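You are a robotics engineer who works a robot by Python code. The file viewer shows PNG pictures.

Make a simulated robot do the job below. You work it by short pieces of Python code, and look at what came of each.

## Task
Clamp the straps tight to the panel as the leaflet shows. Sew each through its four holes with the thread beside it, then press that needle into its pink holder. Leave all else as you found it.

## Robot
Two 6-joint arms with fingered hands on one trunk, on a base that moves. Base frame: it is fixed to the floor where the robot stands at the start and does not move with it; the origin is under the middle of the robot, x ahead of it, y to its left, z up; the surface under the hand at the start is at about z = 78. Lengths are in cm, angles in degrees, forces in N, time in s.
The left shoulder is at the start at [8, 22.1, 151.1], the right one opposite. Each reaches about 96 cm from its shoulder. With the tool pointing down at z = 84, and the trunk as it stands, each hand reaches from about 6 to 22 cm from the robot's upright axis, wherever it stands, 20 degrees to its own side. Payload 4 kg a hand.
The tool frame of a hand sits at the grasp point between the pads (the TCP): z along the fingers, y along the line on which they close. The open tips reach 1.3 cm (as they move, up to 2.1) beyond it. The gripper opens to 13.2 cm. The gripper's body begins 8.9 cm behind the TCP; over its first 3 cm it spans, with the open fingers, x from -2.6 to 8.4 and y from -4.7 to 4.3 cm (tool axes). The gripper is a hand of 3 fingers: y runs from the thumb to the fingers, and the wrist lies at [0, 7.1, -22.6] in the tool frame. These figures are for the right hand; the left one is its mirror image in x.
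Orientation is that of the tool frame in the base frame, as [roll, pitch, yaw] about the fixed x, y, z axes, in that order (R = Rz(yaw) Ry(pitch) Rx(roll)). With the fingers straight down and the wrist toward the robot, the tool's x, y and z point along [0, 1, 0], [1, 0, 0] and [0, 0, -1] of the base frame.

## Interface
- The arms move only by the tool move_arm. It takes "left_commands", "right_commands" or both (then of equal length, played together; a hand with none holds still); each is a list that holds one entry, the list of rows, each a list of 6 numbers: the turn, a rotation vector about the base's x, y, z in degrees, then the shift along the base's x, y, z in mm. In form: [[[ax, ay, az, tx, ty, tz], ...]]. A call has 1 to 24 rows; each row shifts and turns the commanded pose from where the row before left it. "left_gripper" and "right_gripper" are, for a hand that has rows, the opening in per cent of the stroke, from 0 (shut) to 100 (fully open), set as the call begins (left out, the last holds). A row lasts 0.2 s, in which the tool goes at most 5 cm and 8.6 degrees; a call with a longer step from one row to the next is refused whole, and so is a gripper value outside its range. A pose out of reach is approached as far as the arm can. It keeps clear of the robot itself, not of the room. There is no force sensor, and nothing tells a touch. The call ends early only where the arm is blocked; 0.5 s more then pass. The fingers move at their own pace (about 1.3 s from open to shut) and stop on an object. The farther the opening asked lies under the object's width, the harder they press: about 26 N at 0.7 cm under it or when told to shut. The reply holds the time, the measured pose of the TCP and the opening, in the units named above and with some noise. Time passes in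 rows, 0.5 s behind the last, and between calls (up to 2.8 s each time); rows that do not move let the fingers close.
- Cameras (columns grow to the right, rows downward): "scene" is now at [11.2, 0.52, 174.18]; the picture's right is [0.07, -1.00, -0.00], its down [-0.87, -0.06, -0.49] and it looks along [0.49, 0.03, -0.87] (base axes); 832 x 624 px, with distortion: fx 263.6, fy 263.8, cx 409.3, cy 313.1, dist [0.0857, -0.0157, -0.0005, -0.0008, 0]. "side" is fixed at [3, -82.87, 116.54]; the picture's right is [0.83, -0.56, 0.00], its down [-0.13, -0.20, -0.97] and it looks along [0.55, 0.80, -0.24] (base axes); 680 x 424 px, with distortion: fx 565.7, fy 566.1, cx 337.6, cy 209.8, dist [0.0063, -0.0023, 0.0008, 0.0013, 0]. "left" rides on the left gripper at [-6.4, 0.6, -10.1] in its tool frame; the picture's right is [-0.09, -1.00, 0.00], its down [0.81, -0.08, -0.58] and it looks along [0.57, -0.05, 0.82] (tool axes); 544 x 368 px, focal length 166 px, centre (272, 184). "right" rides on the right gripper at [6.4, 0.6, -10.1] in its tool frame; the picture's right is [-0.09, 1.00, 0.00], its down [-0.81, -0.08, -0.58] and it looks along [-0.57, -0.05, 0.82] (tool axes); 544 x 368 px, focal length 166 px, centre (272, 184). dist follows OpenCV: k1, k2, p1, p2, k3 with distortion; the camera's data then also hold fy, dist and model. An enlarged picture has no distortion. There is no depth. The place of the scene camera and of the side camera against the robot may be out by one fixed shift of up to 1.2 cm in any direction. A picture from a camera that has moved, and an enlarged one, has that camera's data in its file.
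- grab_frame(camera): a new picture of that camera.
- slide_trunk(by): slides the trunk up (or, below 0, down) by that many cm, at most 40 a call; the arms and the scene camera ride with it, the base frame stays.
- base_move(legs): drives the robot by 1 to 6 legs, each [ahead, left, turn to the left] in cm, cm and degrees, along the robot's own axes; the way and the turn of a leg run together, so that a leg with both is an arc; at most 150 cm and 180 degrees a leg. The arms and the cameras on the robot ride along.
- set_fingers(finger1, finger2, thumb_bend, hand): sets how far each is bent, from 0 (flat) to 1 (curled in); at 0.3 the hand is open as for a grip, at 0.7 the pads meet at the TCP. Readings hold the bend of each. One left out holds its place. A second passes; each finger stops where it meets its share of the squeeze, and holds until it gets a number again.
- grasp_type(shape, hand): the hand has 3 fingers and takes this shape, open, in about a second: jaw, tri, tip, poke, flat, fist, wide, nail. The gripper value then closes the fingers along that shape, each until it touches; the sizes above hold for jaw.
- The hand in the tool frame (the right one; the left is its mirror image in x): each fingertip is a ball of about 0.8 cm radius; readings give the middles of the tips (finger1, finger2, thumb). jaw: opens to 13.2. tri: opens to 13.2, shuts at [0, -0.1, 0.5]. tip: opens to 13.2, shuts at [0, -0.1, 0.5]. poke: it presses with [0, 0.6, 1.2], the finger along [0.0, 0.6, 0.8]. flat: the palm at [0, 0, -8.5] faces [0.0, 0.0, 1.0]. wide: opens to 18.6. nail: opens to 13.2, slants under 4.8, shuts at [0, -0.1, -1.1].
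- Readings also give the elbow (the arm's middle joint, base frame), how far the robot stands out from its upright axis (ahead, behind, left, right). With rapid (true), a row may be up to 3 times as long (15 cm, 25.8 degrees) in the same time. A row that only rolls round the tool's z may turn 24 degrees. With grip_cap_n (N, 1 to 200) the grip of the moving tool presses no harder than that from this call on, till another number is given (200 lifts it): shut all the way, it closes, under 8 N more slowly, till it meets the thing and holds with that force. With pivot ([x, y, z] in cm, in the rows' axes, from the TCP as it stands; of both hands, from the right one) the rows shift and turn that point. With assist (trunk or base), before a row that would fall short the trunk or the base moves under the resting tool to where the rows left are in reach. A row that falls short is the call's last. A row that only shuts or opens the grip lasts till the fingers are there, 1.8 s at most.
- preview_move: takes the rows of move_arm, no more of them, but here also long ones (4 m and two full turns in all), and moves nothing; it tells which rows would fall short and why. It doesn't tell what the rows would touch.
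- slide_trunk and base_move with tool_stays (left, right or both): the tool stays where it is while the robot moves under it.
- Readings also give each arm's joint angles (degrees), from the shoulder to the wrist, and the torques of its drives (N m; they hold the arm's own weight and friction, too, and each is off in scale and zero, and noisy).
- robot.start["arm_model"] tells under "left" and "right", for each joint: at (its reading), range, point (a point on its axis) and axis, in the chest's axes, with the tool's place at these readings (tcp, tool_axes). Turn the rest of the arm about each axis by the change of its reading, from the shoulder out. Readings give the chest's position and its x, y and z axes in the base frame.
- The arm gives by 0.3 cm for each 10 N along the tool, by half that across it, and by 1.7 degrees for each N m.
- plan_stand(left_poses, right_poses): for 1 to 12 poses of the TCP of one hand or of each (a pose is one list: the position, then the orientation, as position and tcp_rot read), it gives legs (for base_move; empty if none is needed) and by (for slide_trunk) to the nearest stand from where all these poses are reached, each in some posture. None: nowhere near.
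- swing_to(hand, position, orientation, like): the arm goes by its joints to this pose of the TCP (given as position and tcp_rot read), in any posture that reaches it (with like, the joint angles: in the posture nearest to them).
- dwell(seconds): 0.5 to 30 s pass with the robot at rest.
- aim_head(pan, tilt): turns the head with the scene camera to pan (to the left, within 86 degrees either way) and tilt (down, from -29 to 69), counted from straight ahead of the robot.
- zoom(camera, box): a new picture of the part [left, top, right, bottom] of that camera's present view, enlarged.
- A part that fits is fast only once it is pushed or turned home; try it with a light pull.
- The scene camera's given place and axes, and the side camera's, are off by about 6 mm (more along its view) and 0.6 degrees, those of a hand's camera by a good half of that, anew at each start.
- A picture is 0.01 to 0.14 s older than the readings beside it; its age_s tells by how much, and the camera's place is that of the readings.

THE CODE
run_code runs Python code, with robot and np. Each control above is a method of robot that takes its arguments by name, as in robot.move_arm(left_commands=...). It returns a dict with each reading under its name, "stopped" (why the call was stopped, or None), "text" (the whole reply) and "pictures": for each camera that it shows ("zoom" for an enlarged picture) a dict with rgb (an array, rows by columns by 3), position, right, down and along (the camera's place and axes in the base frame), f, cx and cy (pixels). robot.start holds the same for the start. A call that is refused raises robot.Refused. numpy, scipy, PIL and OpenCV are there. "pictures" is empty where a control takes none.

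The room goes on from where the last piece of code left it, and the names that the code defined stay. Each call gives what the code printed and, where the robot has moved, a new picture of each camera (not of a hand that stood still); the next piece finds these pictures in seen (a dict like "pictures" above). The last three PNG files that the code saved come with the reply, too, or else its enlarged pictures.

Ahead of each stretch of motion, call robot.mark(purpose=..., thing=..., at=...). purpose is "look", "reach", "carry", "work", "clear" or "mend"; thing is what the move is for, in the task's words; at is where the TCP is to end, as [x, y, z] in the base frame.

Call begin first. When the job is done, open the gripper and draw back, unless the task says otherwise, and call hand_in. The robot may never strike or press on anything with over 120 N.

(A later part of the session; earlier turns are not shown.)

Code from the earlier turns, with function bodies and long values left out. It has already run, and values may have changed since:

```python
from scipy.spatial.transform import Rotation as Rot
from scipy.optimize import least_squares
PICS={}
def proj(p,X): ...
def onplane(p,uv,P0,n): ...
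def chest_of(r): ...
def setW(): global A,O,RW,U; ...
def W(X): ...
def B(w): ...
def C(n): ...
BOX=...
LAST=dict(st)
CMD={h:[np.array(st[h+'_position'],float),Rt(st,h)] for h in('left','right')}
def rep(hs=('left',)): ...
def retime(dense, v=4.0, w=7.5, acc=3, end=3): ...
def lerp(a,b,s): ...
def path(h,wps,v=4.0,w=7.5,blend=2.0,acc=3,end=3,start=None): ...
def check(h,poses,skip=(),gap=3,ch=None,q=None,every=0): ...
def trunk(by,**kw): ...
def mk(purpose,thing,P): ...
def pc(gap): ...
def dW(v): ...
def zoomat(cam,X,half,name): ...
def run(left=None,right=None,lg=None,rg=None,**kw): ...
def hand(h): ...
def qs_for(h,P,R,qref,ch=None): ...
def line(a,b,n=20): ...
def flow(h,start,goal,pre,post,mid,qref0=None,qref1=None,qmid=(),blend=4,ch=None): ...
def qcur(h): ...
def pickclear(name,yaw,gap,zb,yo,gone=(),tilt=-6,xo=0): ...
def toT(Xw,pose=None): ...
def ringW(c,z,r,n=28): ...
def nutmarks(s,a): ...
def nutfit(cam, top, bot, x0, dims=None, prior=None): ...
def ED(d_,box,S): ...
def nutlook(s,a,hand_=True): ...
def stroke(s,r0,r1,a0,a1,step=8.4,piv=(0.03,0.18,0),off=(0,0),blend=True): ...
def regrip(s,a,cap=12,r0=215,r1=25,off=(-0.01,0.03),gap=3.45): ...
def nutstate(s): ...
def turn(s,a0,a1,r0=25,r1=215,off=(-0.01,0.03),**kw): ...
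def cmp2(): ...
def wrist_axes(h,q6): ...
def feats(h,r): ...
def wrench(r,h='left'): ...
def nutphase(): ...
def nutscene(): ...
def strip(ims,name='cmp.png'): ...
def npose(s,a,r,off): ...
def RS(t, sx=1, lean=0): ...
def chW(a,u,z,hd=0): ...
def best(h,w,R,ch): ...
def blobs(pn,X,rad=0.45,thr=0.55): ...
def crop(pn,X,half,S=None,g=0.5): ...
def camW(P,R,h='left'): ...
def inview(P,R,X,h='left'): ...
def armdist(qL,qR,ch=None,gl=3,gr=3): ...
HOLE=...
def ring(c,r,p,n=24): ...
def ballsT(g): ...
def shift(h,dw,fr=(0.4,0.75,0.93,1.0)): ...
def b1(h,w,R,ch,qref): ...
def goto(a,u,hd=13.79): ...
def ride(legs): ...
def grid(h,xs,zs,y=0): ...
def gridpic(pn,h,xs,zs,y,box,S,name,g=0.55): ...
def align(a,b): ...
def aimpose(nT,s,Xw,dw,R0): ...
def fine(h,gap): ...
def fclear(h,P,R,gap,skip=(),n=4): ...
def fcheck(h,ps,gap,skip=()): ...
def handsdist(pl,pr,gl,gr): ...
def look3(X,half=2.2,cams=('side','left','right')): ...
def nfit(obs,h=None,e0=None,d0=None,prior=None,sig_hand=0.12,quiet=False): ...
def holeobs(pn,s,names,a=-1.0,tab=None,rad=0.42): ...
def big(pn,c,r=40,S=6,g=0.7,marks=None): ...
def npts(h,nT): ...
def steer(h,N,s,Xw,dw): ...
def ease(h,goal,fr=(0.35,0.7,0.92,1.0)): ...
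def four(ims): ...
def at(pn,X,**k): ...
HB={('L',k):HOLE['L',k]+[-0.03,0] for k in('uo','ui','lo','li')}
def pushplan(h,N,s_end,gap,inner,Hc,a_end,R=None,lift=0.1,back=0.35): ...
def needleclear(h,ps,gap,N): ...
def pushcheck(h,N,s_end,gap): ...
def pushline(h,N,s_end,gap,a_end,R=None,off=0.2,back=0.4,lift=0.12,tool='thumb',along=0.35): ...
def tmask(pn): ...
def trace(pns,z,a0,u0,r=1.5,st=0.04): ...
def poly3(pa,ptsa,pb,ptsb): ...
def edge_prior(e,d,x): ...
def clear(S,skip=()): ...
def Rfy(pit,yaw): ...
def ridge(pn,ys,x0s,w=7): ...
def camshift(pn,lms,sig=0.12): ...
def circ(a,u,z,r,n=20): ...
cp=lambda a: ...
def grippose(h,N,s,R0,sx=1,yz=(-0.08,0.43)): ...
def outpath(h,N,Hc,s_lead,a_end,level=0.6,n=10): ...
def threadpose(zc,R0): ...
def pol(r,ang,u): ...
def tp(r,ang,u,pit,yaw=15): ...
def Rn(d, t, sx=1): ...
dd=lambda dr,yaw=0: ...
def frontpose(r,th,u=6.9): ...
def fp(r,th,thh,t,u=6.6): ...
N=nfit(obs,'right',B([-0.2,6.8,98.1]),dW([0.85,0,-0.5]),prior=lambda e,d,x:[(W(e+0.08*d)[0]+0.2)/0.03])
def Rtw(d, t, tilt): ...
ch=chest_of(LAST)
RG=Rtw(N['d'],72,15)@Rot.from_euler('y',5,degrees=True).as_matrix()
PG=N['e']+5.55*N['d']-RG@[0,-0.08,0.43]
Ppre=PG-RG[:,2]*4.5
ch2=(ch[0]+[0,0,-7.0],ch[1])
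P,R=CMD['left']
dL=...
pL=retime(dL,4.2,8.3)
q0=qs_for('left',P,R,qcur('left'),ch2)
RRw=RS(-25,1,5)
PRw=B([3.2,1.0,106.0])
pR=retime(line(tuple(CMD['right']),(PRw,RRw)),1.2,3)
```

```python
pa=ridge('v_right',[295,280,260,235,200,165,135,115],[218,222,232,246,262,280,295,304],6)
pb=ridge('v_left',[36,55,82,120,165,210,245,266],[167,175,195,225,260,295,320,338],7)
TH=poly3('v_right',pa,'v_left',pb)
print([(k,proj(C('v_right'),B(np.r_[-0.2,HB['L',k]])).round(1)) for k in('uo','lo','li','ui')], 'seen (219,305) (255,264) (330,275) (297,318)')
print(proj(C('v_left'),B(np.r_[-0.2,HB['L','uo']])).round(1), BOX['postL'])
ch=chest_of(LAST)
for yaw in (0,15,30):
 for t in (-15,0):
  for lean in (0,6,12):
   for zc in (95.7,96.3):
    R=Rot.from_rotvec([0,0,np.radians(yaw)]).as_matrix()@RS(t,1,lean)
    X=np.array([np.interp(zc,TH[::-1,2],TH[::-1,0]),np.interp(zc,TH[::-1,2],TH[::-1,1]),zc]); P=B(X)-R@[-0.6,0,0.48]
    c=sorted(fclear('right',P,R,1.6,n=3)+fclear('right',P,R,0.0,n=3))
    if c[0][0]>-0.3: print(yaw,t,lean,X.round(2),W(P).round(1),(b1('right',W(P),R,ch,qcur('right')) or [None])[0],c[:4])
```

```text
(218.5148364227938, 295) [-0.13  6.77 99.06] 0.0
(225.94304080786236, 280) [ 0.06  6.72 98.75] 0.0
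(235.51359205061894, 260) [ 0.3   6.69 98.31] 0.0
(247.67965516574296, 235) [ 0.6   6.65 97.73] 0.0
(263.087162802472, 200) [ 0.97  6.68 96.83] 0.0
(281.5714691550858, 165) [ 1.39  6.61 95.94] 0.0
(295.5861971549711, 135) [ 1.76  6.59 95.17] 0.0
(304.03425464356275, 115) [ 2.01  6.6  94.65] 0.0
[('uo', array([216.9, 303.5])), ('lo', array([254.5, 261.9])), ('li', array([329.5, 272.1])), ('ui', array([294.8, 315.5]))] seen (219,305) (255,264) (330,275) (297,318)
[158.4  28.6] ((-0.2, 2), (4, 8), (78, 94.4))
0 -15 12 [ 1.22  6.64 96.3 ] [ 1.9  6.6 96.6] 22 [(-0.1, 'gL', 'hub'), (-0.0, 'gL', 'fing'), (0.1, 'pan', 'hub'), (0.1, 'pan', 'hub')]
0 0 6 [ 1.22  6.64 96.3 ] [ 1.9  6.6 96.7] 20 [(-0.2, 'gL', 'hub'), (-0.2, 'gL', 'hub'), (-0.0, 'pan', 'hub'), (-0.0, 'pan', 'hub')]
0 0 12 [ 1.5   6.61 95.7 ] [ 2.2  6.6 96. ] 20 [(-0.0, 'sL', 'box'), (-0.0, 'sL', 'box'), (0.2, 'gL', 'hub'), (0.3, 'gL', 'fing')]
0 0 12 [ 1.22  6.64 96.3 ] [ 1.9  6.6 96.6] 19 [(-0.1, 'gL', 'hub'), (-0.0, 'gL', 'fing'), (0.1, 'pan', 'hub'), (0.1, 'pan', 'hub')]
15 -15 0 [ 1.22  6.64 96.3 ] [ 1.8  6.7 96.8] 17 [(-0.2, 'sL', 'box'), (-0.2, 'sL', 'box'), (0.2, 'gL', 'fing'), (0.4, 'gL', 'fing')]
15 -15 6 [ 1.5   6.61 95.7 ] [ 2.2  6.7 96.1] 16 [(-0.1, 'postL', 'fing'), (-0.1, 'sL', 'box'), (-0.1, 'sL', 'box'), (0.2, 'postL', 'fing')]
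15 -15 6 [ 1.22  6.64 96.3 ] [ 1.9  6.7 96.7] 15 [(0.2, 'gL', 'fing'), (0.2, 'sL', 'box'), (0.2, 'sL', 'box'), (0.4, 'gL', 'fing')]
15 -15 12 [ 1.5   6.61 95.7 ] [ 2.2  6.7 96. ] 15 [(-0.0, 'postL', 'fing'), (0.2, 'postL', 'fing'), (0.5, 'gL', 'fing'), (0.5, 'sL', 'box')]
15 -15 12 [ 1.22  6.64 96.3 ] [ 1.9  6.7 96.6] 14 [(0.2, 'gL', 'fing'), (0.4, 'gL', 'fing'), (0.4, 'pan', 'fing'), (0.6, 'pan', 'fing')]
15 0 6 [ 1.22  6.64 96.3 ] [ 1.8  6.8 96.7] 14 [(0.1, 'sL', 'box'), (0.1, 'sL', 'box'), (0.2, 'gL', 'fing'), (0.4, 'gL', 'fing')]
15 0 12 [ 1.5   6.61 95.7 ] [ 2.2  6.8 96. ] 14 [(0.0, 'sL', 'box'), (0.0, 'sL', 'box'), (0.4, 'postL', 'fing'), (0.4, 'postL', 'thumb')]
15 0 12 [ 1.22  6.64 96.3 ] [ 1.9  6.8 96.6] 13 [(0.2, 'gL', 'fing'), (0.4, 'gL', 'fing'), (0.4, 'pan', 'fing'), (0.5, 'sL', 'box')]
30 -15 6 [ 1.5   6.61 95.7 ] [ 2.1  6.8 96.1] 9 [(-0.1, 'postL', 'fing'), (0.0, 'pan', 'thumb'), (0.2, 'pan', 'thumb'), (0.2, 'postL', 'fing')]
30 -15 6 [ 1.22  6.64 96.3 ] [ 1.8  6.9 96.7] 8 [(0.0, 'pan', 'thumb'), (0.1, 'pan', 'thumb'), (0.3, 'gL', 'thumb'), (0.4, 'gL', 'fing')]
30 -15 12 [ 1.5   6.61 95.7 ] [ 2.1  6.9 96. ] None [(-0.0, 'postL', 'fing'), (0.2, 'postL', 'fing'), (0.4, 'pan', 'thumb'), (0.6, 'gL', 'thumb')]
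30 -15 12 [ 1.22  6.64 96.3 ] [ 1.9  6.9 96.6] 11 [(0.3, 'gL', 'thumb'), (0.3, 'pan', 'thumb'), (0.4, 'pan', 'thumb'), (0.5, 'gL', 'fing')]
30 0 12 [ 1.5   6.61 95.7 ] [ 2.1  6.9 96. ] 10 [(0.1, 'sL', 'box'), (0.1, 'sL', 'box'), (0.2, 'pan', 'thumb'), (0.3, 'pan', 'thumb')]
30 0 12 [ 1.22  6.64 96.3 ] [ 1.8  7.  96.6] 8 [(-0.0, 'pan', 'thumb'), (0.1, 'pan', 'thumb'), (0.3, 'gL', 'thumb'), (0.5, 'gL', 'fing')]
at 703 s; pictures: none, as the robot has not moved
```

```python
ch=chest_of(LAST); print(W(ch[0]))
print('L at back')
for sx,qr in ((1,[2,33,60,25,-95,-88]),(-1,[2,33,60,60,-95,100])):
  for t in (40,55,70):
    row=[]
    for k,a in (('li',2.25),('li',6.2),('ui',2.25),('lo',2.25),('lo',6.2)):
        R=RS(t,sx); P=B(np.r_[a,HB['L',k]])-R@[0,-0.08,0.43]; c=fclear('left',P,R,1.0,skip=('gL',),n=1)[0]; b=b1('left',W(P),R,ch,qr)
        row.append(f"{k}{a}: {c[0]}{c[1][:4]}/{c[2][:3]} m{b[0] if b else '-'}")
    print(sx,t,' | '.join(row),b)
print('R in front')
for t in (-35,-20,0):
  for lean in (0,-8):
    row=[]
    for k,a in (('li',-3.3),('ui',-3.3),('lo',-3.3),('li',-30)):
        R=RS(t,1,lean); P=B(np.r_[a,HOLE['L',k]])-R@[0,-0.08,0.43]; c=fclear('right',P,R,1.0,n=2); b=b1('right',W(P),R,ch,qcur('right'))
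        row.append(f"{k}{a}: "+','.join(f"{x[0]}{x[1][:4]}/{x[2][:3]}" for x in c)+f" m{b[0] if b else '-'}")
    print(t,lean,' | '.join(row),b)
print('L takes dangling')
for w in ([10,15,107],[6,15,107]):
  for yaw in (20,45,70):
    for sx in (1,-1):
        z=dW([np.cos(np.radians(yaw)),-np.sin(np.radians(yaw)),0]); x=np.array([0,0,-1.0*sx]); R=np.array([x,np.cross(z,x),z]).T
        print(w,yaw,'x down' if sx==1 else 'x up',best('left',w,R,ch),fclear('left',B(w),R,2,n=1))
```

```text
[-60.59   0.53 138.83]
L at back
1 40 li2.25: 0.3pan/hub m1 | li6.2: 1.8leaf/fin m6 | ui2.25: 0.5sL/hub m- | lo2.25: 0.3pan/hub m1 | lo6.2: 1.8leaf/fin m5 (5, [-6, 38, 71, 0, -110, -84])
1 55 li2.25: 0.3pan/hub m6 | li6.2: 1.4leaf/box m11 | ui2.25: 0.5sL/hub m4 | lo2.25: 0.3pan/hub m6 | lo6.2: 1.5leaf/thu m10 (10, [-1, 37, 69, 16, -105, -85])
1 70 li2.25: 0.2post/thu m13 | li6.2: 0.1leaf/box m17 | ui2.25: 0.5sL/hub m10 | lo2.25: 0.3pan/hub m12 | lo6.2: 0.7leaf/thu m16 (16, [3, 36, 63, 30, -99, -88])
-1 40 li2.25: 0.3pan/hub m20 | li6.2: 0.1leaf/cam m21 | ui2.25: 0.3pan/hub m20 | lo2.25: 0.3pan/hub m19 | lo6.2: 0.2leaf/cam m20 (20, [4, 36, 60, 80, -95, 95])
-1 55 li2.25: 0.3pan/hub m20 | li6.2: -1.2leaf/cam m20 | ui2.25: 0.3pan/hub m20 | lo2.25: 0.3pan/hub m18 | lo6.2: 0.1leaf/hub m18 (18, [7, 38, 47, 94, -97, 86])
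-1 70 li2.25: -0.3post/fin m15 | li6.2: -2.0leaf/cam m12 | ui2.25: 0.3pan/hub m16 | lo2.25: 0.3pan/hub m13 | lo6.2: -0.4leaf/hub m9 (9, [8, 50, 12, 105, -106, 66])
R in front
-35 0 li-3.3: -0.7sR/pal,0.2pan/hub m28 | ui-3.3: -0.6sR/pal,0.1pan/hub m27 | lo-3.3: -0.3sR/wri,-0.1sL/hub m30 | li-30: 17.7tabl/fin,20.3sR/cam m15 (15, [-18, -19, 132, 69, -80, 117])
-35 -8 li-3.3: -0.2sR/cam,0.2sL/fin m34 | ui-3.3: 0.2sL/fin,0.3pan/hub m33 | lo-3.3: -0.0sL/hub,0.3pan/hub m36 | li-30: 17.7tabl/fin,22.1sR/cam m12 (12, [-21, -24, 135, 65, -71, 112])
-20 0 li-3.3: 0.1pan/hub,0.2sL/fin m24 | ui-3.3: 0.1pan/hub,0.2sL/fin m22 | lo-3.3: -0.2sL/hub,0.1pan/hub m25 | li-30: 18.0tabl/fin,20.6sR/cam m11 (11, [-27, -13, 136, 50, -86, 131])
-20 -8 li-3.3: 0.2sL/fin,0.3pan/hub m29 | ui-3.3: 0.2sL/fin,0.3pan/hub m27 | lo-3.3: 0.0sL/hub,0.3pan/hub m31 | li-30: 17.9tabl/fin,22.5sR/cam m8 (8, [-31, -18, 139, 44, -78, 128])
0 0 li-3.3: 0.1pan/hub,0.2sL/fin m16 | ui-3.3: 0.1pan/hub,0.2sL/fin m14 | lo-3.3: -0.2sL/hub,0.1pan/hub m18 | li-30: 18.4tabl/fin,20.5sL/cam m13 (13, [-40, -3, 134, 30, -100, 144])
0 -8 li-3.3: 0.2sL/fin,0.3pan/hub m20 | ui-3.3: 0.2sL/fin,0.3pan/hub m18 | lo-3.3: -0.0sL/hub,0.3pan/hub m22 | li-30: 18.3tabl/fin,22.5sL/cam m10 (10, [-44, -7, 137, 23, -95, 140])
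L takes dangling
[10, 15, 107] 20 x down [(46, [9, 11, 93, 85, -69, 14]), (6, [9, 11, 93, -95, 69, -166])] [(4.1, 'leaflet', 'thumb')]
[10, 15, 107] 20 x up [(45, [-9, 3, 102, -65, -33, -29]), (21, [-9, 3, 102, 115, 33, 151])] [(3.3, 'leaflet', 'fing')]
[10, 15, 107] 45 x down [(16, [14, 25, 72, 91, -99, 7])] [(1.9, 'leaflet', 'fing')]
[10, 15, 107] 45 x up [(49, [5, 7, 98, 34, -17, -123]), (18, [5, 7, 98, -146, 17, 57])] [(4.1, 'leaflet', 'fing')]
[10, 15, 107] 70 x down None [(1.4, 'leaflet', 'fing')]
[10, 15, 107] 70 x up [(7, [13, 19, 81, 79, -44, -165]), (63, [13, 19, 81, -101, 44, 15])] [(2.1, 'leaflet', 'thumb')]
[6, 15, 107] 20 x down [(45, [10, 5, 100, 84, -70, 16]), (8, [10, 5, 100, -96, 70, -164])] [(2.9, 'sL', 'thumb')]
[6, 15, 107] 20 x up [(39, [-10, -2, 108, -65, -34, -30]), (22, [-10, -2, 108, 115, 34, 150])] [(3.3, 'sL', 'fing')]
[6, 15, 107] 45 x down [(15, [16, 19, 82, 92, -100, 11]), (3, [16, 19, 82, -88, 100, -169])] [(5.3, 'leaflet', 'fing')]
[6, 15, 107] 45 x up [(42, [5, 1, 105, 33, -19, -122]), (17, [5, 1, 105, -147, 19, 58])] [(5.3, 'pan', 'hub')]
[6, 15, 107] 70 x down None [(4.9, 'leaflet', 'fing')]
[6, 15, 107] 70 x up [(10, [14, 13, 90, 77, -46, -162]), (57, [14, 13, 90, -103, 46, 18])] [(5.6, 'leaflet', 'thumb')]
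at 703 s; pictures: none, as the robot has not moved
```

```python
def Rup(yaw):
    z=dW([np.cos(np.radians(yaw)),-np.sin(np.radians(yaw)),0]); x=np.array([0,0,1.0]); return np.array([x,np.cross(z,x),z]).T
RLm=Rup(58); PLm=B([4.0,21.5,106.0])
P,R=CMD['left']; print(best('left',W(PLm),RLm,ch))
dL=flow('left',(P,R),(PLm,RLm),-R[:,2]*3.0+dW([-0.5,0,0]),dW([-0.2,0.5,-0.5]),[B([4,19,101])],qref1=[8,7,98,55,-30,-140])
pL=retime(dL,3.5,8.3); qL=check('left',pL,gap=2.0,every=3); fcheck('left',pL,2.0)
RPi=Rot.from_rotvec([0,0,np.radians(16)]).as_matrix()@RS(-10,1,12)
zc=96.1; Xp=np.array([np.interp(zc,TH[::-1,2],TH[::-1,0]),np.interp(zc,TH[::-1,2],TH[::-1,1]),zc]); PPi=B(Xp)-RPi@[-0.6,0,0.48]
print(Xp,W(PPi),fclear('right',PPi,RPi,1.6),fclear('right',PPi,RPi,0.0))
Pst=PPi+dW([0.7,0,2.0])
pR=[tuple(CMD['right'])]*4+path('right',[(B([3.6,5.0,103.5]),lerp(tuple(CMD['right']),(Pst,RPi),0.8)[1]),(Pst,RPi)],v=2.0,w=5)
qR=check('right',pR,gap=1.8); fcheck('right',pR,1.8)
n=max(len(pL),len(pR)); print(len(pL),len(pR),min(handsdist(pL[min(i,len(pL)-1)],pR[min(i,len(pR)-1)],2.0,1.8) for i in range(n)),armdist(qL,qR))
```

```text
[(13, [20, 6, 97, 74, -40, -159]), (50, [20, 6, 97, -106, 40, 21])]
   0 [ 5.2 12.4 96.7] [   8.   52.   28.   29. -104.  -96.] [(2.0, 'leaflet', 'tip'), (2.9, 'shelf', 'tip')]
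   3 [ 5.1 15.5 98. ] [  12.   42.   49.   35. -103. -103.] [(2.7, 'leaflet', 'tip'), (5.3, 'shelf', 'tip')]
   6 [ 4.6 17.4 99.4] [  16.   31.   67.   44.  -92. -114.] [(6.5, 'pan', 'tip'), (7.5, 'shelf', 'tip')]
   9 [  4.1  19.  101.2] [  19.   22.   80.   53.  -78. -127.] [(7.7, 'pan', 'tip'), (9.7, 'gL', 'tip')]
   12 [  3.8  20.7 103.2] [  21.   14.   90.   63.  -60. -142.] [(9.1, 'pan', 'tip'), (11.1, 'sL', 'tip')]
   15 [  3.8  21.9 105.3] [  21.    6.   96.   74.  -41. -160.] [(10.5, 'pan', 'tip'), (12.2, 'sL', 'tip')]
left 17 rows; ikerr 0.0 joint margin (np.float64(9.3), 1, array([   9.,   52.,   30.,   29., -106.,  -97.])) max step 11 end q [  20.    6.   97.   74.  -40. -159.] 
   clear [(2.0, 'leaflet', 'tip', 0), (2.9, 'shelf', 'tip', 0), (4.2, 'pan', 'tip', 0), (8.4, 'gL', 'tip', 6)]
  fine left [(2.0, 'leaflet', 'hub', 0), (2.9, 'shelf', 'thumb', 0), (4.2, 'pan', 'fing', 0), (4.4, 'postL', 'thumb', 0), (4.9, 'gL', 'fing', 0)]
[ 1.31  6.63 96.1 ] [ 1.99  6.76 96.44] [(0.4, 'sL', 'box'), (0.5, 'gL', 'fing'), (0.5, 'postL', 'fing'), (0.7, 'pan', 'fing')] [(0.3, 'gL', 'fing'), (0.4, 'sL', 'box'), (0.5, 'pan', 'fing'), (0.6, 'postL', 'fing')]
right 13 rows; ikerr 0.0 joint margin (np.float64(9.8), 8, array([ -14.,   49.,   57.,   57., -105.,  111.])) max step 6 end q [ -17.   52.   45.   52. -103.  104.] 
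   clear [(1.0, 'leaflet', 'cam', 12), (1.3, 'gL', 'tip', 12), (1.5, 'pan', 'tip', 12), (1.8, 'sR', 'finger', 0)]
  fine right [(1.3, 'gL', 'fing', 11), (1.5, 'pan', 'fing', 11), (1.7, 'sL', 'fing', 11), (1.7, 'sR', 'hub', 0), (1.8, 'leaflet', 'cam', 12)]
17 13 (np.float64(6.4), 'fing', 'thumb') (np.float64(6.8), 'tip', 'finger')
at 703 s; pictures: none, as the robot has not moved
```

```python
RLm=Rup(50); PLm=B([3.5,21.0,106.0])
dL=flow('left',(P,R),(PLm,RLm),-R[:,2]*3.0+dW([-0.5,0,0]),dW([-0.2,0.5,-0.5]),[B([4,19,101])],qref1=[12,7,98,55,-30,-140])
pL=retime(dL,3.5,8.3); qL=check('left',pL,gap=2.0)
mk('mend','left thread',PPi)
run(left=pL,right=pR,lg=pc(2.2),rg=pc(1.8)); rep(('left','right'))
look3([1.2,6.6,96.8],3.4,('left','right'))
```

```text
left 18 rows; ikerr 0.0 joint margin (np.float64(9.3), 1, array([   9.,   52.,   30.,   28., -106.,  -97.])) max step 12 end q [  17.    1.  103.   64.  -30. -151.] 
   clear [(2.0, 'leaflet', 'tip', 0), (2.8, 'shelf', 'tip', 0), (4.2, 'pan', 'tip', 0), (8.1, 'gL', 'tip', 6)]
left t 708.4 W [  3.67  21.06 105.82] meas-cmd [ 0.17  0.06 -0.18] [ 0.   0.1 -0.3] gap 2.13 q [  17.    1.  104.   65.  -31. -152.]
right t 708.4 W [ 2.75  6.91 98.38] meas-cmd [ 0.06  0.15 -0.06] [-0.1 -0.1  0. ] gap 1.86 q [ -17.   51.   47.   52. -103.  104.]
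at 709 s; pictures: scene, right, left, side, v_left.png, v_right.png
```

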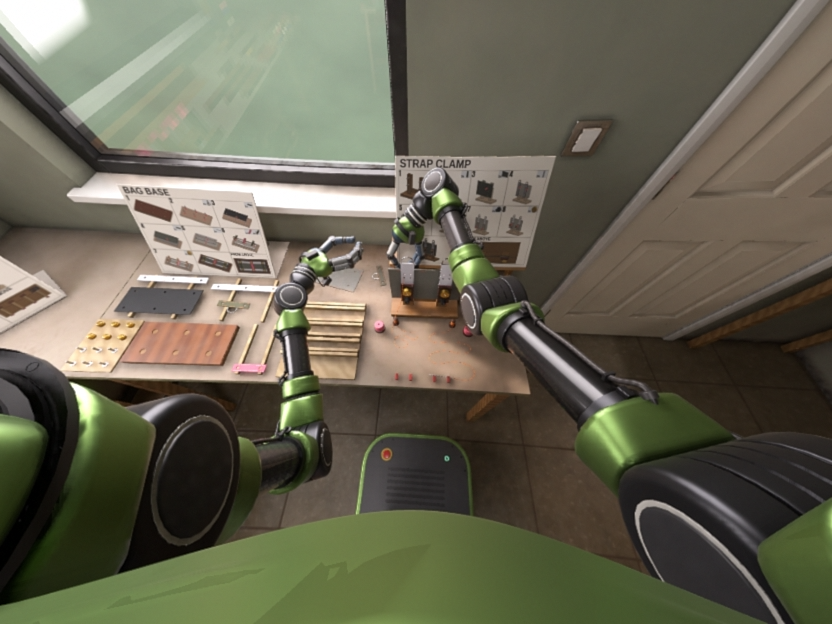

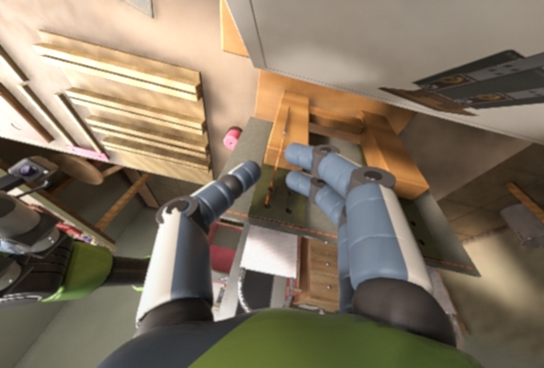

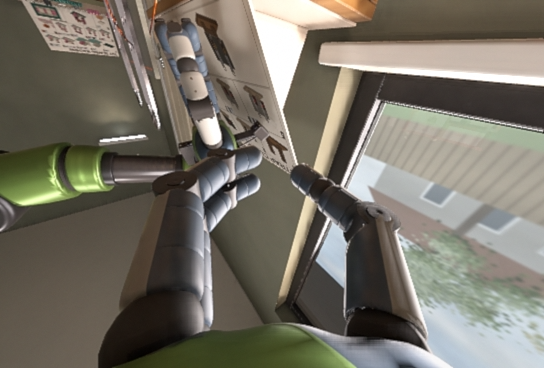

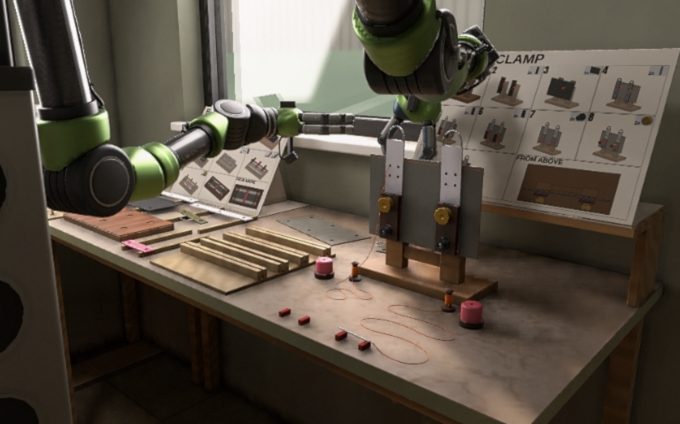

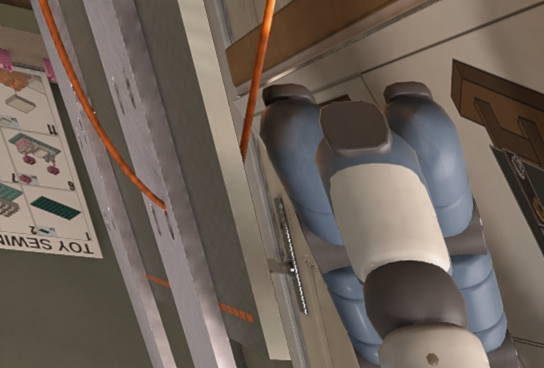

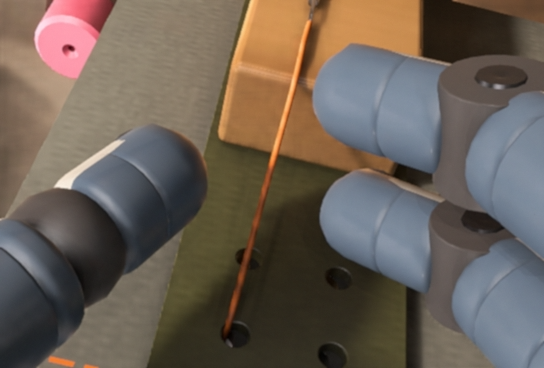

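```python
c=C('v_right'); lms=[(np.r_[-0.2,HB['L','uo']],(235,334)),(np.r_[-0.2,HB['L','li']],(339,279)),(np.r_[-0.2,HB['L','ui']],(332,355)),(np.r_[2.0,8,94.4],(232,65))]
f=lambda x:np.r_[np.concatenate([proj(c,B(w)-x)-uv for w,uv in lms]),x/0.12]; r=least_squares(f,np.zeros(3)); off=r.x; print('off',RW.T@off,r.fun.round(1))
pa=ridge('v_right',[320,280,240,200,160,120,80,40],[233,241,251,262,273,284,296,305],7)
n=dW([4.6,0,2.25]); n/=np.linalg.norm(n); c2=dict(c); c2['position']=c['position']+off
TH=np.array([W(onplane(c2,p,B([2.05,6.6,94.48]),n)) for p in pa]); print(TH.round(2))
zc=96.15; Xp=np.array([np.interp(zc,TH[::-1,2],TH[::-1,0]),np.interp(zc,TH[::-1,2],TH[::-1,1]),zc])
dc=CMD['right'][0]-(hand('right')[0]+off); Ptrue=B(Xp)-RPi@[-0.62,-0.05,0.5]; PPi=Ptrue+dc
print(Xp,W(Ptrue),RW.T@dc,fclear('right',Ptrue,RPi,1.8),fclear('right',Ptrue,RPi,0.0),'thread dir in tool',RPi.T@dW([2.25,0,-4.6])/5.12)
```

```text
off [0.19 0.1  0.07] [ 0.9  0.5 -1.   0.4 -1.2  0.6  1.3 -1.7  1.3  1.2  0.6]
[[-0.17  6.91 99.02]
 [ 0.17  6.84 98.31]
 [ 0.53  6.82 97.6 ]
 [ 0.89  6.8  96.86]
 [ 1.27  6.74 96.08]
 [ 1.65  6.7  95.29]
 [ 2.05  6.67 94.48]
 [ 2.46  6.68 93.65]]
[ 1.23  6.75 96.15] [ 1.95  6.84 96.5 ] [-0.19 -0.16  0.04] [(0.4, 'sL', 'box'), (0.5, 'gL', 'fing'), (0.5, 'postL', 'fing'), (0.7, 'pan', 'fing')] [(0.3, 'gL', 'fing'), (0.4, 'sL', 'box'), (0.5, 'pan', 'fing'), (0.7, 'postL', 'fing')] thread dir in tool [0.59 0.28 0.76]
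at 709 s; pictures: none, as the robot has not moved
```

```python
mk('mend','left thread',PPi)
run(right=ease('right',(PPi,RPi)))
run(right=[(PPi,RPi)],rg=0,grip_cap_n=12); rep(('right',)); print(LAST['right_fingertips'])
zoomat('right',B([1.2,6.6,96.8]),3.4,'v_r2')
g=(PPi+dW([1.6,0.2,3.6]),RPi); ps=path('right',[(PPi+dW([0.9,0,1.0]),RPi),g],v=1.0,blend=0.5); fcheck('right',ps,0.0)
run(right=ps); rep(('right',)); print(LAST['right_fingertips'])
look3([2.2,6.6,98],4.5,('left','right'))
```

```text
right t 711.8 W [ 1.8   6.81 96.46] meas-cmd [ 0.04  0.13 -0.08] [-0.1 -0.1  0. ] gap 0.01 q [ -17.   48.   48.   52. -102.  104.]
[[1.26, 0.38, 0.42], [-1.2, 0.27, 0.42], [-0.08, -0.52, 0.29]]
  fine right [(0.3, 'gL', 'fing', 0), (0.5, 'pan', 'fing', 0), (0.6, 'sL', 'box', 0), (0.8, 'postL', 'fing', 0), (1.5, 'leaflet', 'cam', 1)]
right t 714.0 W [  3.33   6.89 100.1 ] meas-cmd [-0.03  0.01 -0.04] [-0.1 -0.1  0. ] gap 0.01 q [ -17.   53.   46.   52. -104.  105.]
[[1.21, 0.27, 0.28], [-1.2, 0.11, 0.39], [-0.01, -0.35, 0.24]]
at 715 s; pictures: scene, right, side, v_r2.png, v_left.png, v_right.png
```

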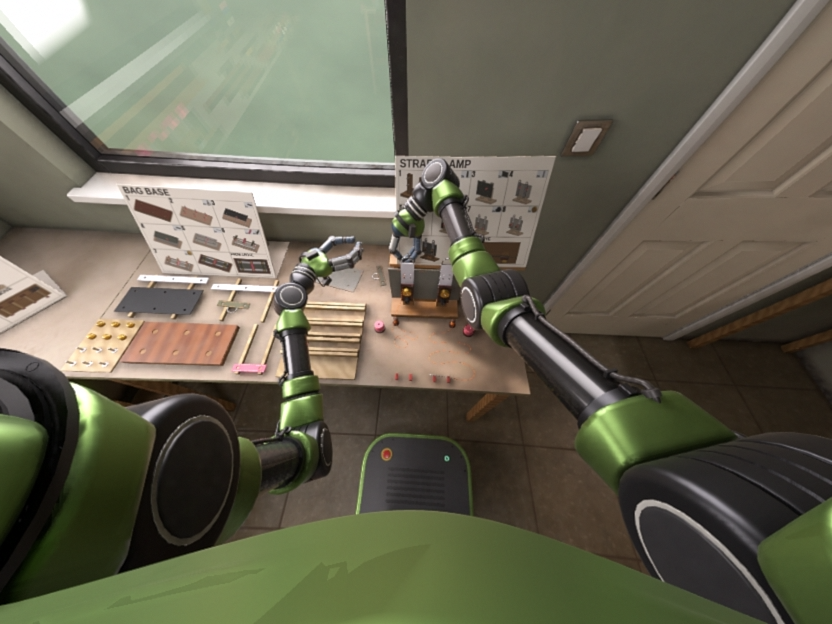

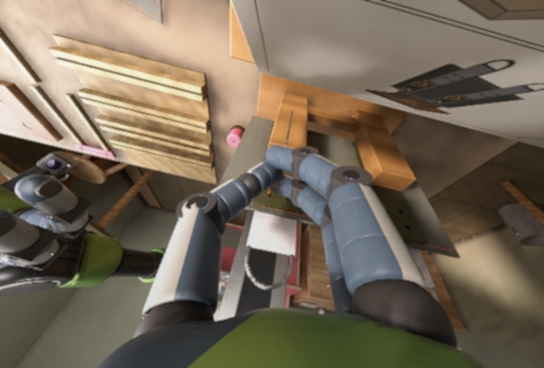

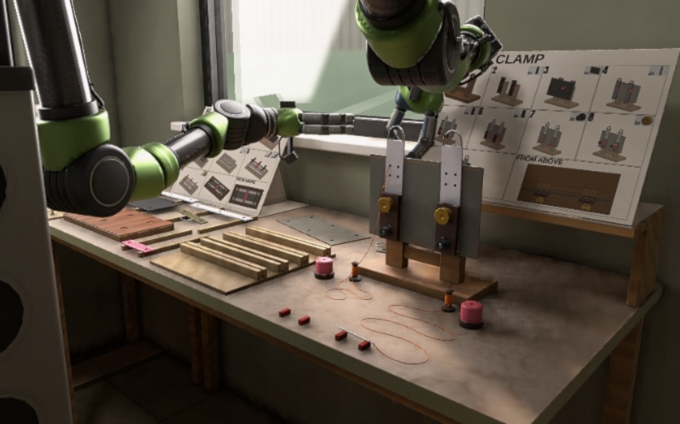

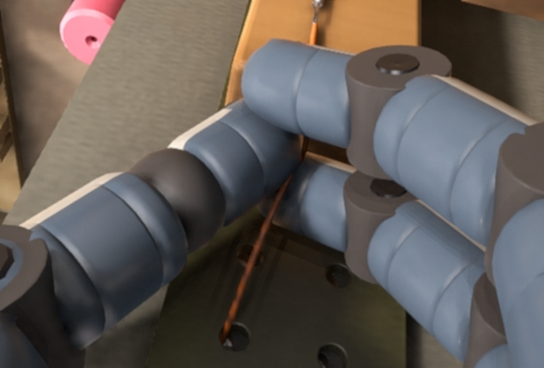

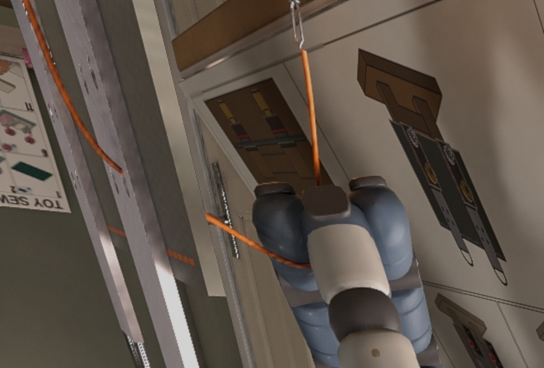

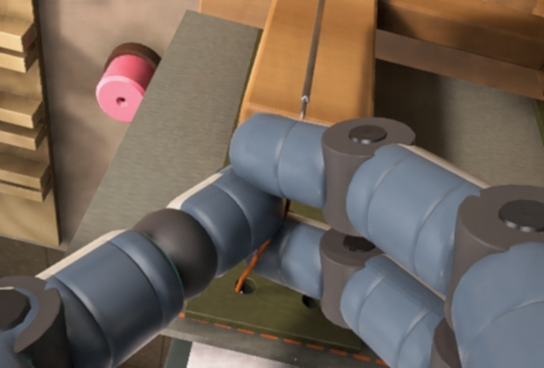

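```python
Rm=Rot.from_rotvec([0,0,np.radians(16)]).as_matrix()@RS(-22,1,-8); Pm=B([11.3,17.5,112.0])
P,R=CMD['right']; ps=path('right',[(B([5.2,8.6,104]),lerp((P,R),(Pm,Rm),0.55)[1]),(B([8.4,13,108.3]),lerp((P,R),(Pm,Rm),0.9)[1]),(Pm,Rm)],v=1.3,w=5,blend=2)
qR=check('right',ps,gap=0.0,every=4); fcheck('right',ps,0.0)
PLs=B([10.8,17.4,106.4])-RLm[:,2]*5.5; pL=retime(line(tuple(CMD['left']),(PLs,RLm)),1.0,5); qL=check('left',pL,gap=2.2); print(W(PLs),armdist(qL,qR),handsdist((PLs+RLm[:,2]*5.5,RLm),(Pm,Rm),2.2,0))
mk('mend','left thread',Pm)
run(right=ps,left=pL); rep(('left','right')); print(LAST['right_fingertips'])
look3([10.8,17.4,105.5],6.5,('left','right','side'))
```

```text
0 [  3.5   7.  100.5] [ -17.   54.   45.   52. -103.  104.] [(1.5, 'leaflet', 'cam'), (1.9, 'gL', 'tip')]
   4 [  5.5   9.  104.3] [-16.  50.  56.  58. -99. 105.] [(3.4, 'leaflet', 'cam'), (4.2, 'sL', 'tip')]
   8 [  7.8  12.2 107.5] [-17.  54.  54.  60. -94. 103.] [(3.9, 'leaflet', 'cam'), (7.1, 'sL', 'tip')]
   12 [ 10.2  15.7 110.5] [-19.  61.  44.  61. -89. 100.] [(3.8, 'leaflet', 'cam'), (6.0, 'wall', 'cam')]
right 16 rows; ikerr 0.0 joint margin (np.float64(11.9), 0, array([ -17.,   54.,   45.,   52., -103.,  104.])) max step 4 end q [-20.  66.  36.  61. -86.  97.] 
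   clear [(1.5, 'leaflet', 'cam', 0), (1.9, 'gL', 'tip', 0), (2.1, 'pan', 'tip', 0), (3.7, 'sL', 'tip', 3)]
  fine right [(1.9, 'gL', 'fing', 0), (2.1, 'pan', 'fing', 0), (2.3, 'leaflet', 'cam', 0), (2.3, 'sL', 'fing', 0), (4.7, 'postL', 'fing', 0)]
left 6 rows; ikerr 0.0 joint margin (np.float64(21.0), 5, array([  16.,    7.,   97.,   64.,  -29., -151.])) max step 2 end q [  16.    7.   97.   64.  -29. -151.] 
   clear [(9.6, 'pan', 'tip', 0), (11.0, 'sL', 'tip', 0), (11.7, 'gL', 'tip', 0)]
[  7.26  21.61 106.4 ] (np.float64(5.2), 'tip', 'tip') (np.float64(1.9), 'fing', 'fing')
left t 718.3 W [  7.2   21.72 106.2 ] meas-cmd [-0.07  0.11 -0.2 ] [ 0.   0.1 -0.3] gap 2.13 q [  16.    6.   98.   65.  -30. -152.]
right t 718.3 W [ 11.37  17.72 111.89] meas-cmd [ 0.07  0.22 -0.11] [-0.1 -0.1  0.2] gap 0.01 q [-20.  64.  40.  61. -87.  98.]
[[1.21, 0.27, 0.28], [-1.2, 0.11, 0.39], [-0.01, -0.35, 0.24]]
at 719 s; pictures: scene, right, left, side, v_left.png, v_right.png, v_side.png
```

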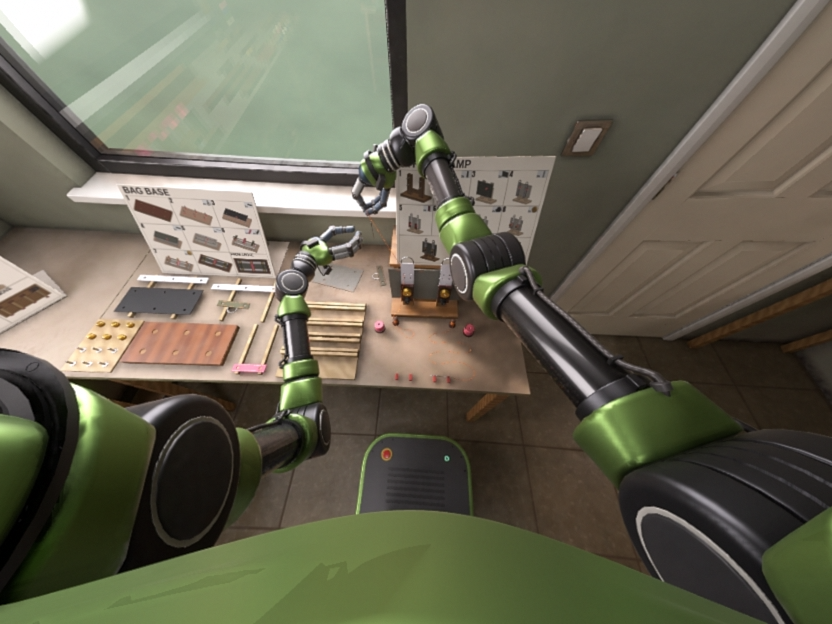

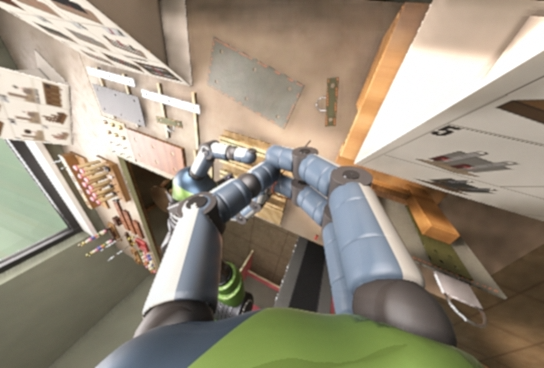

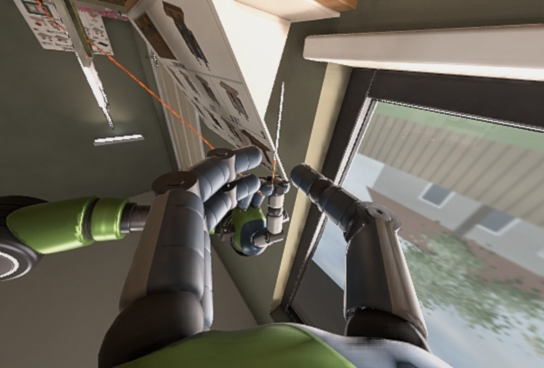

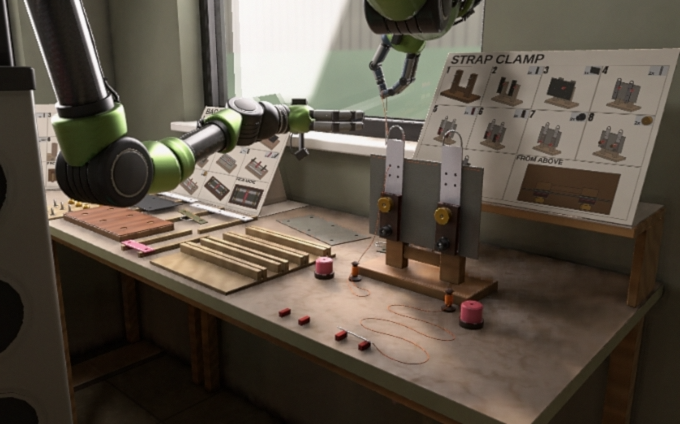

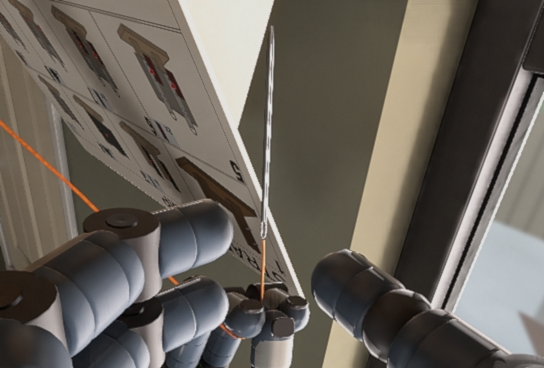

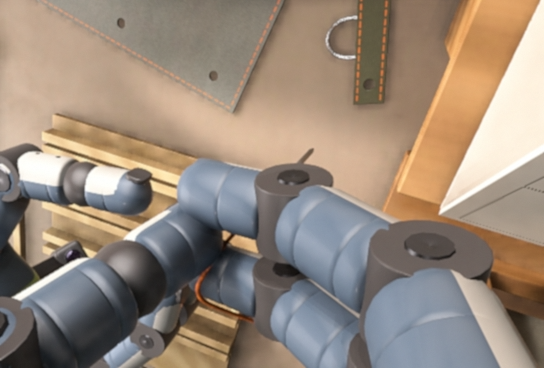

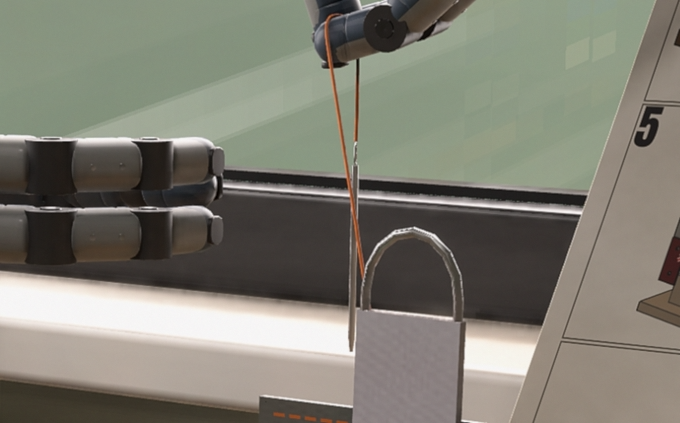

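```python
look3([10.8,17.4,104.5],5.0,('left','right','side'))
e0=B([10.8,17.2,108]); d0=np.array([0,0,-1.])
four([at('v_left',e0+0.4*d0,r=60,S=4),at('v_left',e0+7.2*d0,r=60,S=4),at('v_side',e0+0.4*d0),at('v_side',e0+7.2*d0)])
```

```text
at 719 s; pictures: v_right.png, v_side.png, o1.png
```

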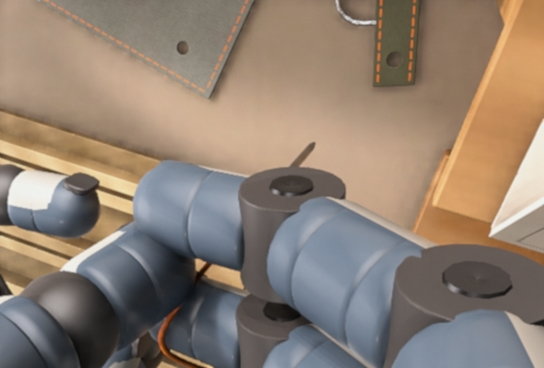

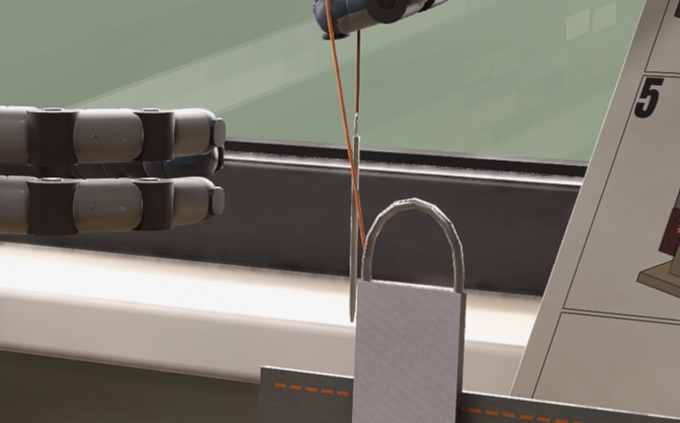

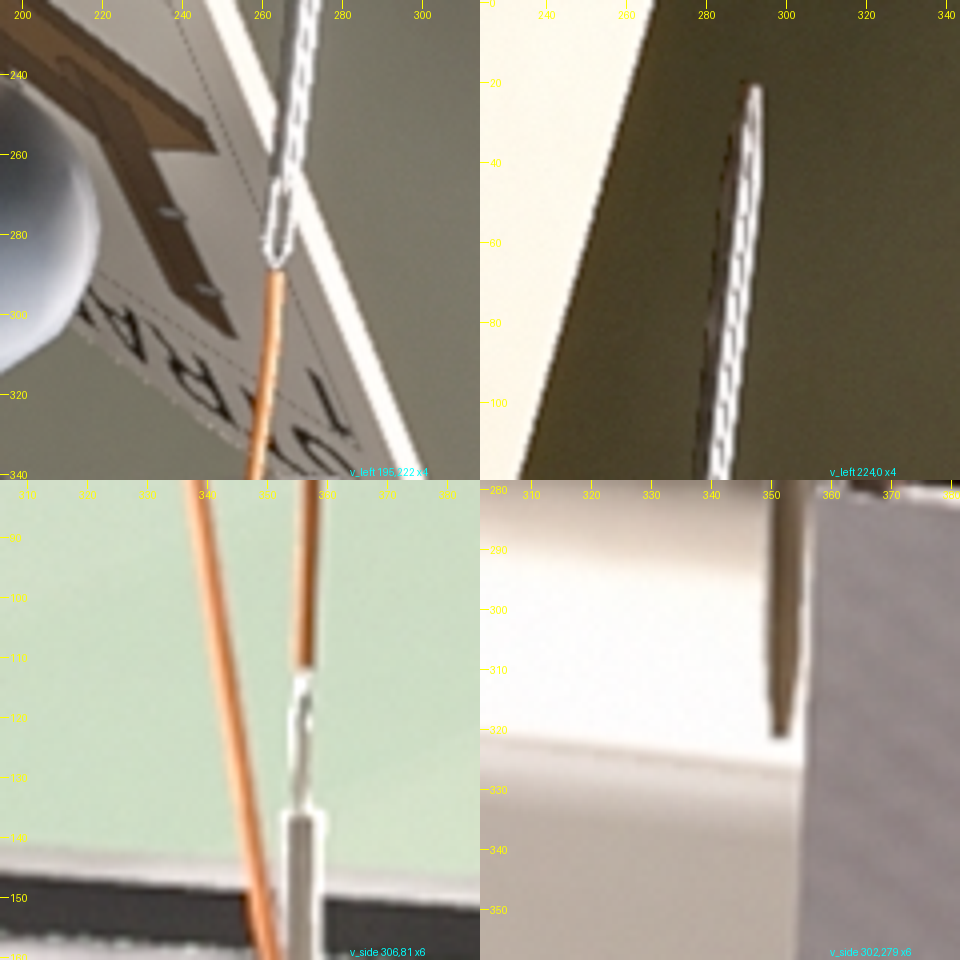

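```python
obs=[('v_left','eye',(263.5,288),1.0),('v_left','sh',(265,266),2.0),('v_left','tip',(291.5,20.5),1.0),('v_left','on',(282,115)),('v_left','on',(270,225)),
     ('v_side','eye',(356,112.5),0.7),('v_side','sh',(355.8,135.5),0.7),('v_side','tip',(351.5,321.5),0.7),('v_right','tip',(314,143),1.5)]
N=nfit(obs,'left',e0,d0)
PG,RG=grippose('left',N,1.55,RLm,sx=-1,yz=(-0.05,0.42))
print(W(PG),RLm.T@(PG-CMD['left'][0]))
pL=path('left',[(PG-RG[:,2]*2.5,RG),(PG,RG)],v=1.6,blend=1); print(needleclear('left',pL,2.2,N)); check('left',pL,gap=2.2); print(handsdist((PG,RG),tuple(CMD['right']),2.2,0))
th=np.array([B([-0.2,6.8,99.3])*(1-f)+(CMD['right'][0]+CMD['right'][1]@[-2.0,0,0])*f for f in np.linspace(0,1,60)]); X,r_,t_=fine('left',2.2)
print('thread clearance',(np.linalg.norm((PG+X@RG.T)[:,None]-th[None],axis=2)-r_[:,None]).min())
```

```text
eye [ 11.2   17.13 107.88] tip [ 11.14  17.07 100.68] dir [-0.008, -0.008, -1.0] 
  offs L [ 0.02 -0.03 -0.  ] R [ 0.03 -0.   -0.01] side [-0.  0.  0.] scene [0. 0. 0.] 
  res [-0.1 -0.   0.4 -0.4  0.2  0.2  0.3 -0.   0.2 -0.3 -0.3 -0.3 -0.   0.6  0.  -0.1] sd [0.06 0.07 0.03 0.   0.  ]
   left tool frame: eye [ 1.65 -0.16  6.03] tip [-5.55 -0.09  6.03] dir [-1.0, 0.01, 0.001]
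[ 10.92  17.36 106.5 ] [ 0.1  -0.07  5.61]
[(4.46, 'fing'), (3.6, 'fing'), (2.37, 'fing'), (1.38, 'fing'), (0.98, 'thumb'), (0.92, 'thumb')]
left 6 rows; ikerr 0.0 joint margin (np.float64(21.7), 0, array([  16.,    7.,   97.,   63.,  -29., -150.])) max step 2 end q [  10.   11.   92.   57.  -24. -144.] 
   clear [(3.3, 'leaflet', 'tip', 5), (9.0, 'pan', 'finger', 5), (10.0, 'sL', 'finger', 5), (11.0, 'gL', 'finger', 4)]
(np.float64(1.8), 'fing', 'fing')
thread clearance 0.3985469685661528
at 719 s; pictures: none, as the robot has not moved
```

```python
mk('mend','left needle',PG)
run(left=pL)
run(left=[(PG,RG)],lg=0,grip_cap_n=7); rep(); print(LAST['left_fingertips'])
look3([11.1,17.1,104.8],4.6,('left','side')); PICS['g1_left']=PICS['v_left']; PICS['g1_side']=PICS['v_side']
```

```text
left t 722.1 W [ 11.03  17.37 106.3 ] meas-cmd [ 0.11  0.   -0.2 ] [-0.3  0.1  0. ] gap 0.0 q [  10.   10.   93.   57.  -24. -144.]
[[-1.22, 0.36, 0.42], [1.24, 0.27, 0.55], [0.04, -0.44, 0.28]]
at 723 s; pictures: scene, left, side, v_left.png, v_side.png
```

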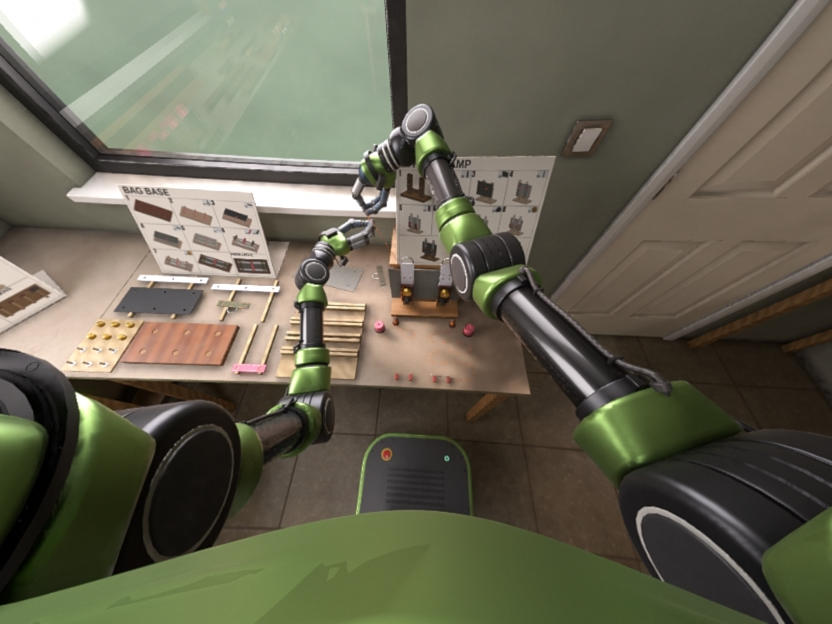

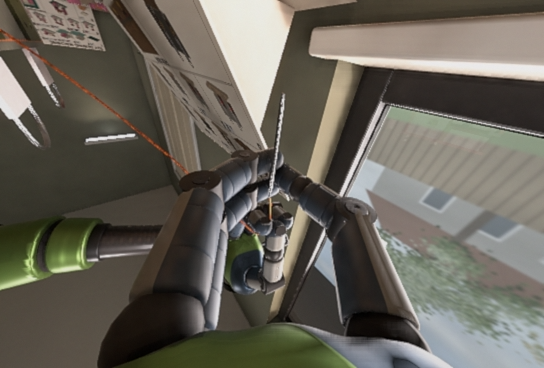

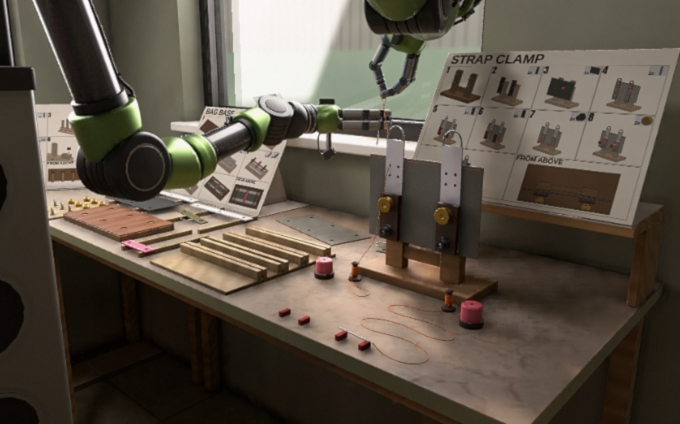

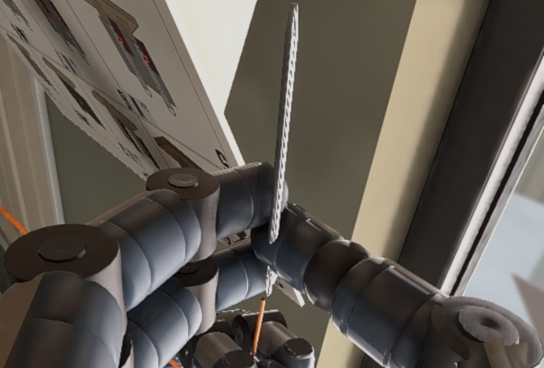

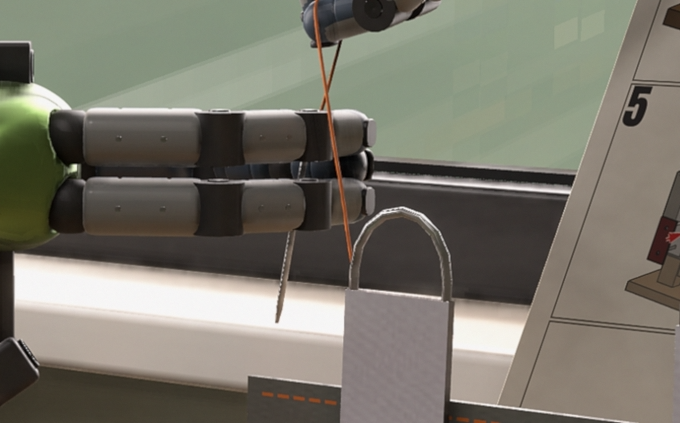

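```python
obs=[('v_left','eye',(268,294),2.0),('v_left','tip',(296,4),1.0),('v_left','on',(274,235)),('v_left','on',(286,110)),
     ('v_side','tip',(277,322),0.7),('v_side','on',(291,235)),('v_side','on',(302,170))]
N2=nfit(obs,'left',N['e'],N['d'])
for x in (-1.2,0,1.2):
    s=(x-N2['eT'][0])/N2['dT'][0]; print(x,round(s,2),N2['eT']+s*N2['dT'])
P,R=hand('left'); print('before: needle in this tool frame',R.T@(N['e']-P-N['off']['left']),R.T@N['d'])
zoomat('left',P+R@[0,0,0],1.0,'v_l2'); zoomat('side',P+R@[0,0,0],1.0,'v_s2')
tips=np.array(LAST['left_fingertips']); print([proj(C('v_l2'),P+R@t).round() for t in tips],[proj(C('v_s2'),P+R@t).round() for t in tips])
```

```text
eye [ 10.67  18.09 108.07] tip [  9.63  18.61 100.97] dir [-0.144, 0.073, -0.987] 
  offs L [-0.06  0.15  0.35] R [ 0. -0. -0.] side [ 0.   -0.01 -0.02] scene [0. 0. 0.] 
  res [ 0.1  0.8  0.1  0.2  0.   0.1 -0.2  0.5  0.4  0.3] sd [0.08 0.1  0.04 0.01 0.01]
   left tool frame: eye [ 1.42 -0.15 -0.54] tip [-5.69  0.2  -1.63] dir [-0.987, 0.049, -0.152]
-1.2 2.65 [-1.2  -0.02 -0.94]
0 1.44 [ 0.   -0.08 -0.76]
1.2 0.22 [ 1.2  -0.14 -0.57]
before: needle in this tool frame [1.58 0.01 0.35] [-1. -0. -0.]
[array([252.,  75.]), array([240., 239.]), array([306., 178.])] [array([352., 248.]), array([357., 176.]), array([347., 210.])]
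at 726 s; pictures: v_l2.png, v_s2.png
```

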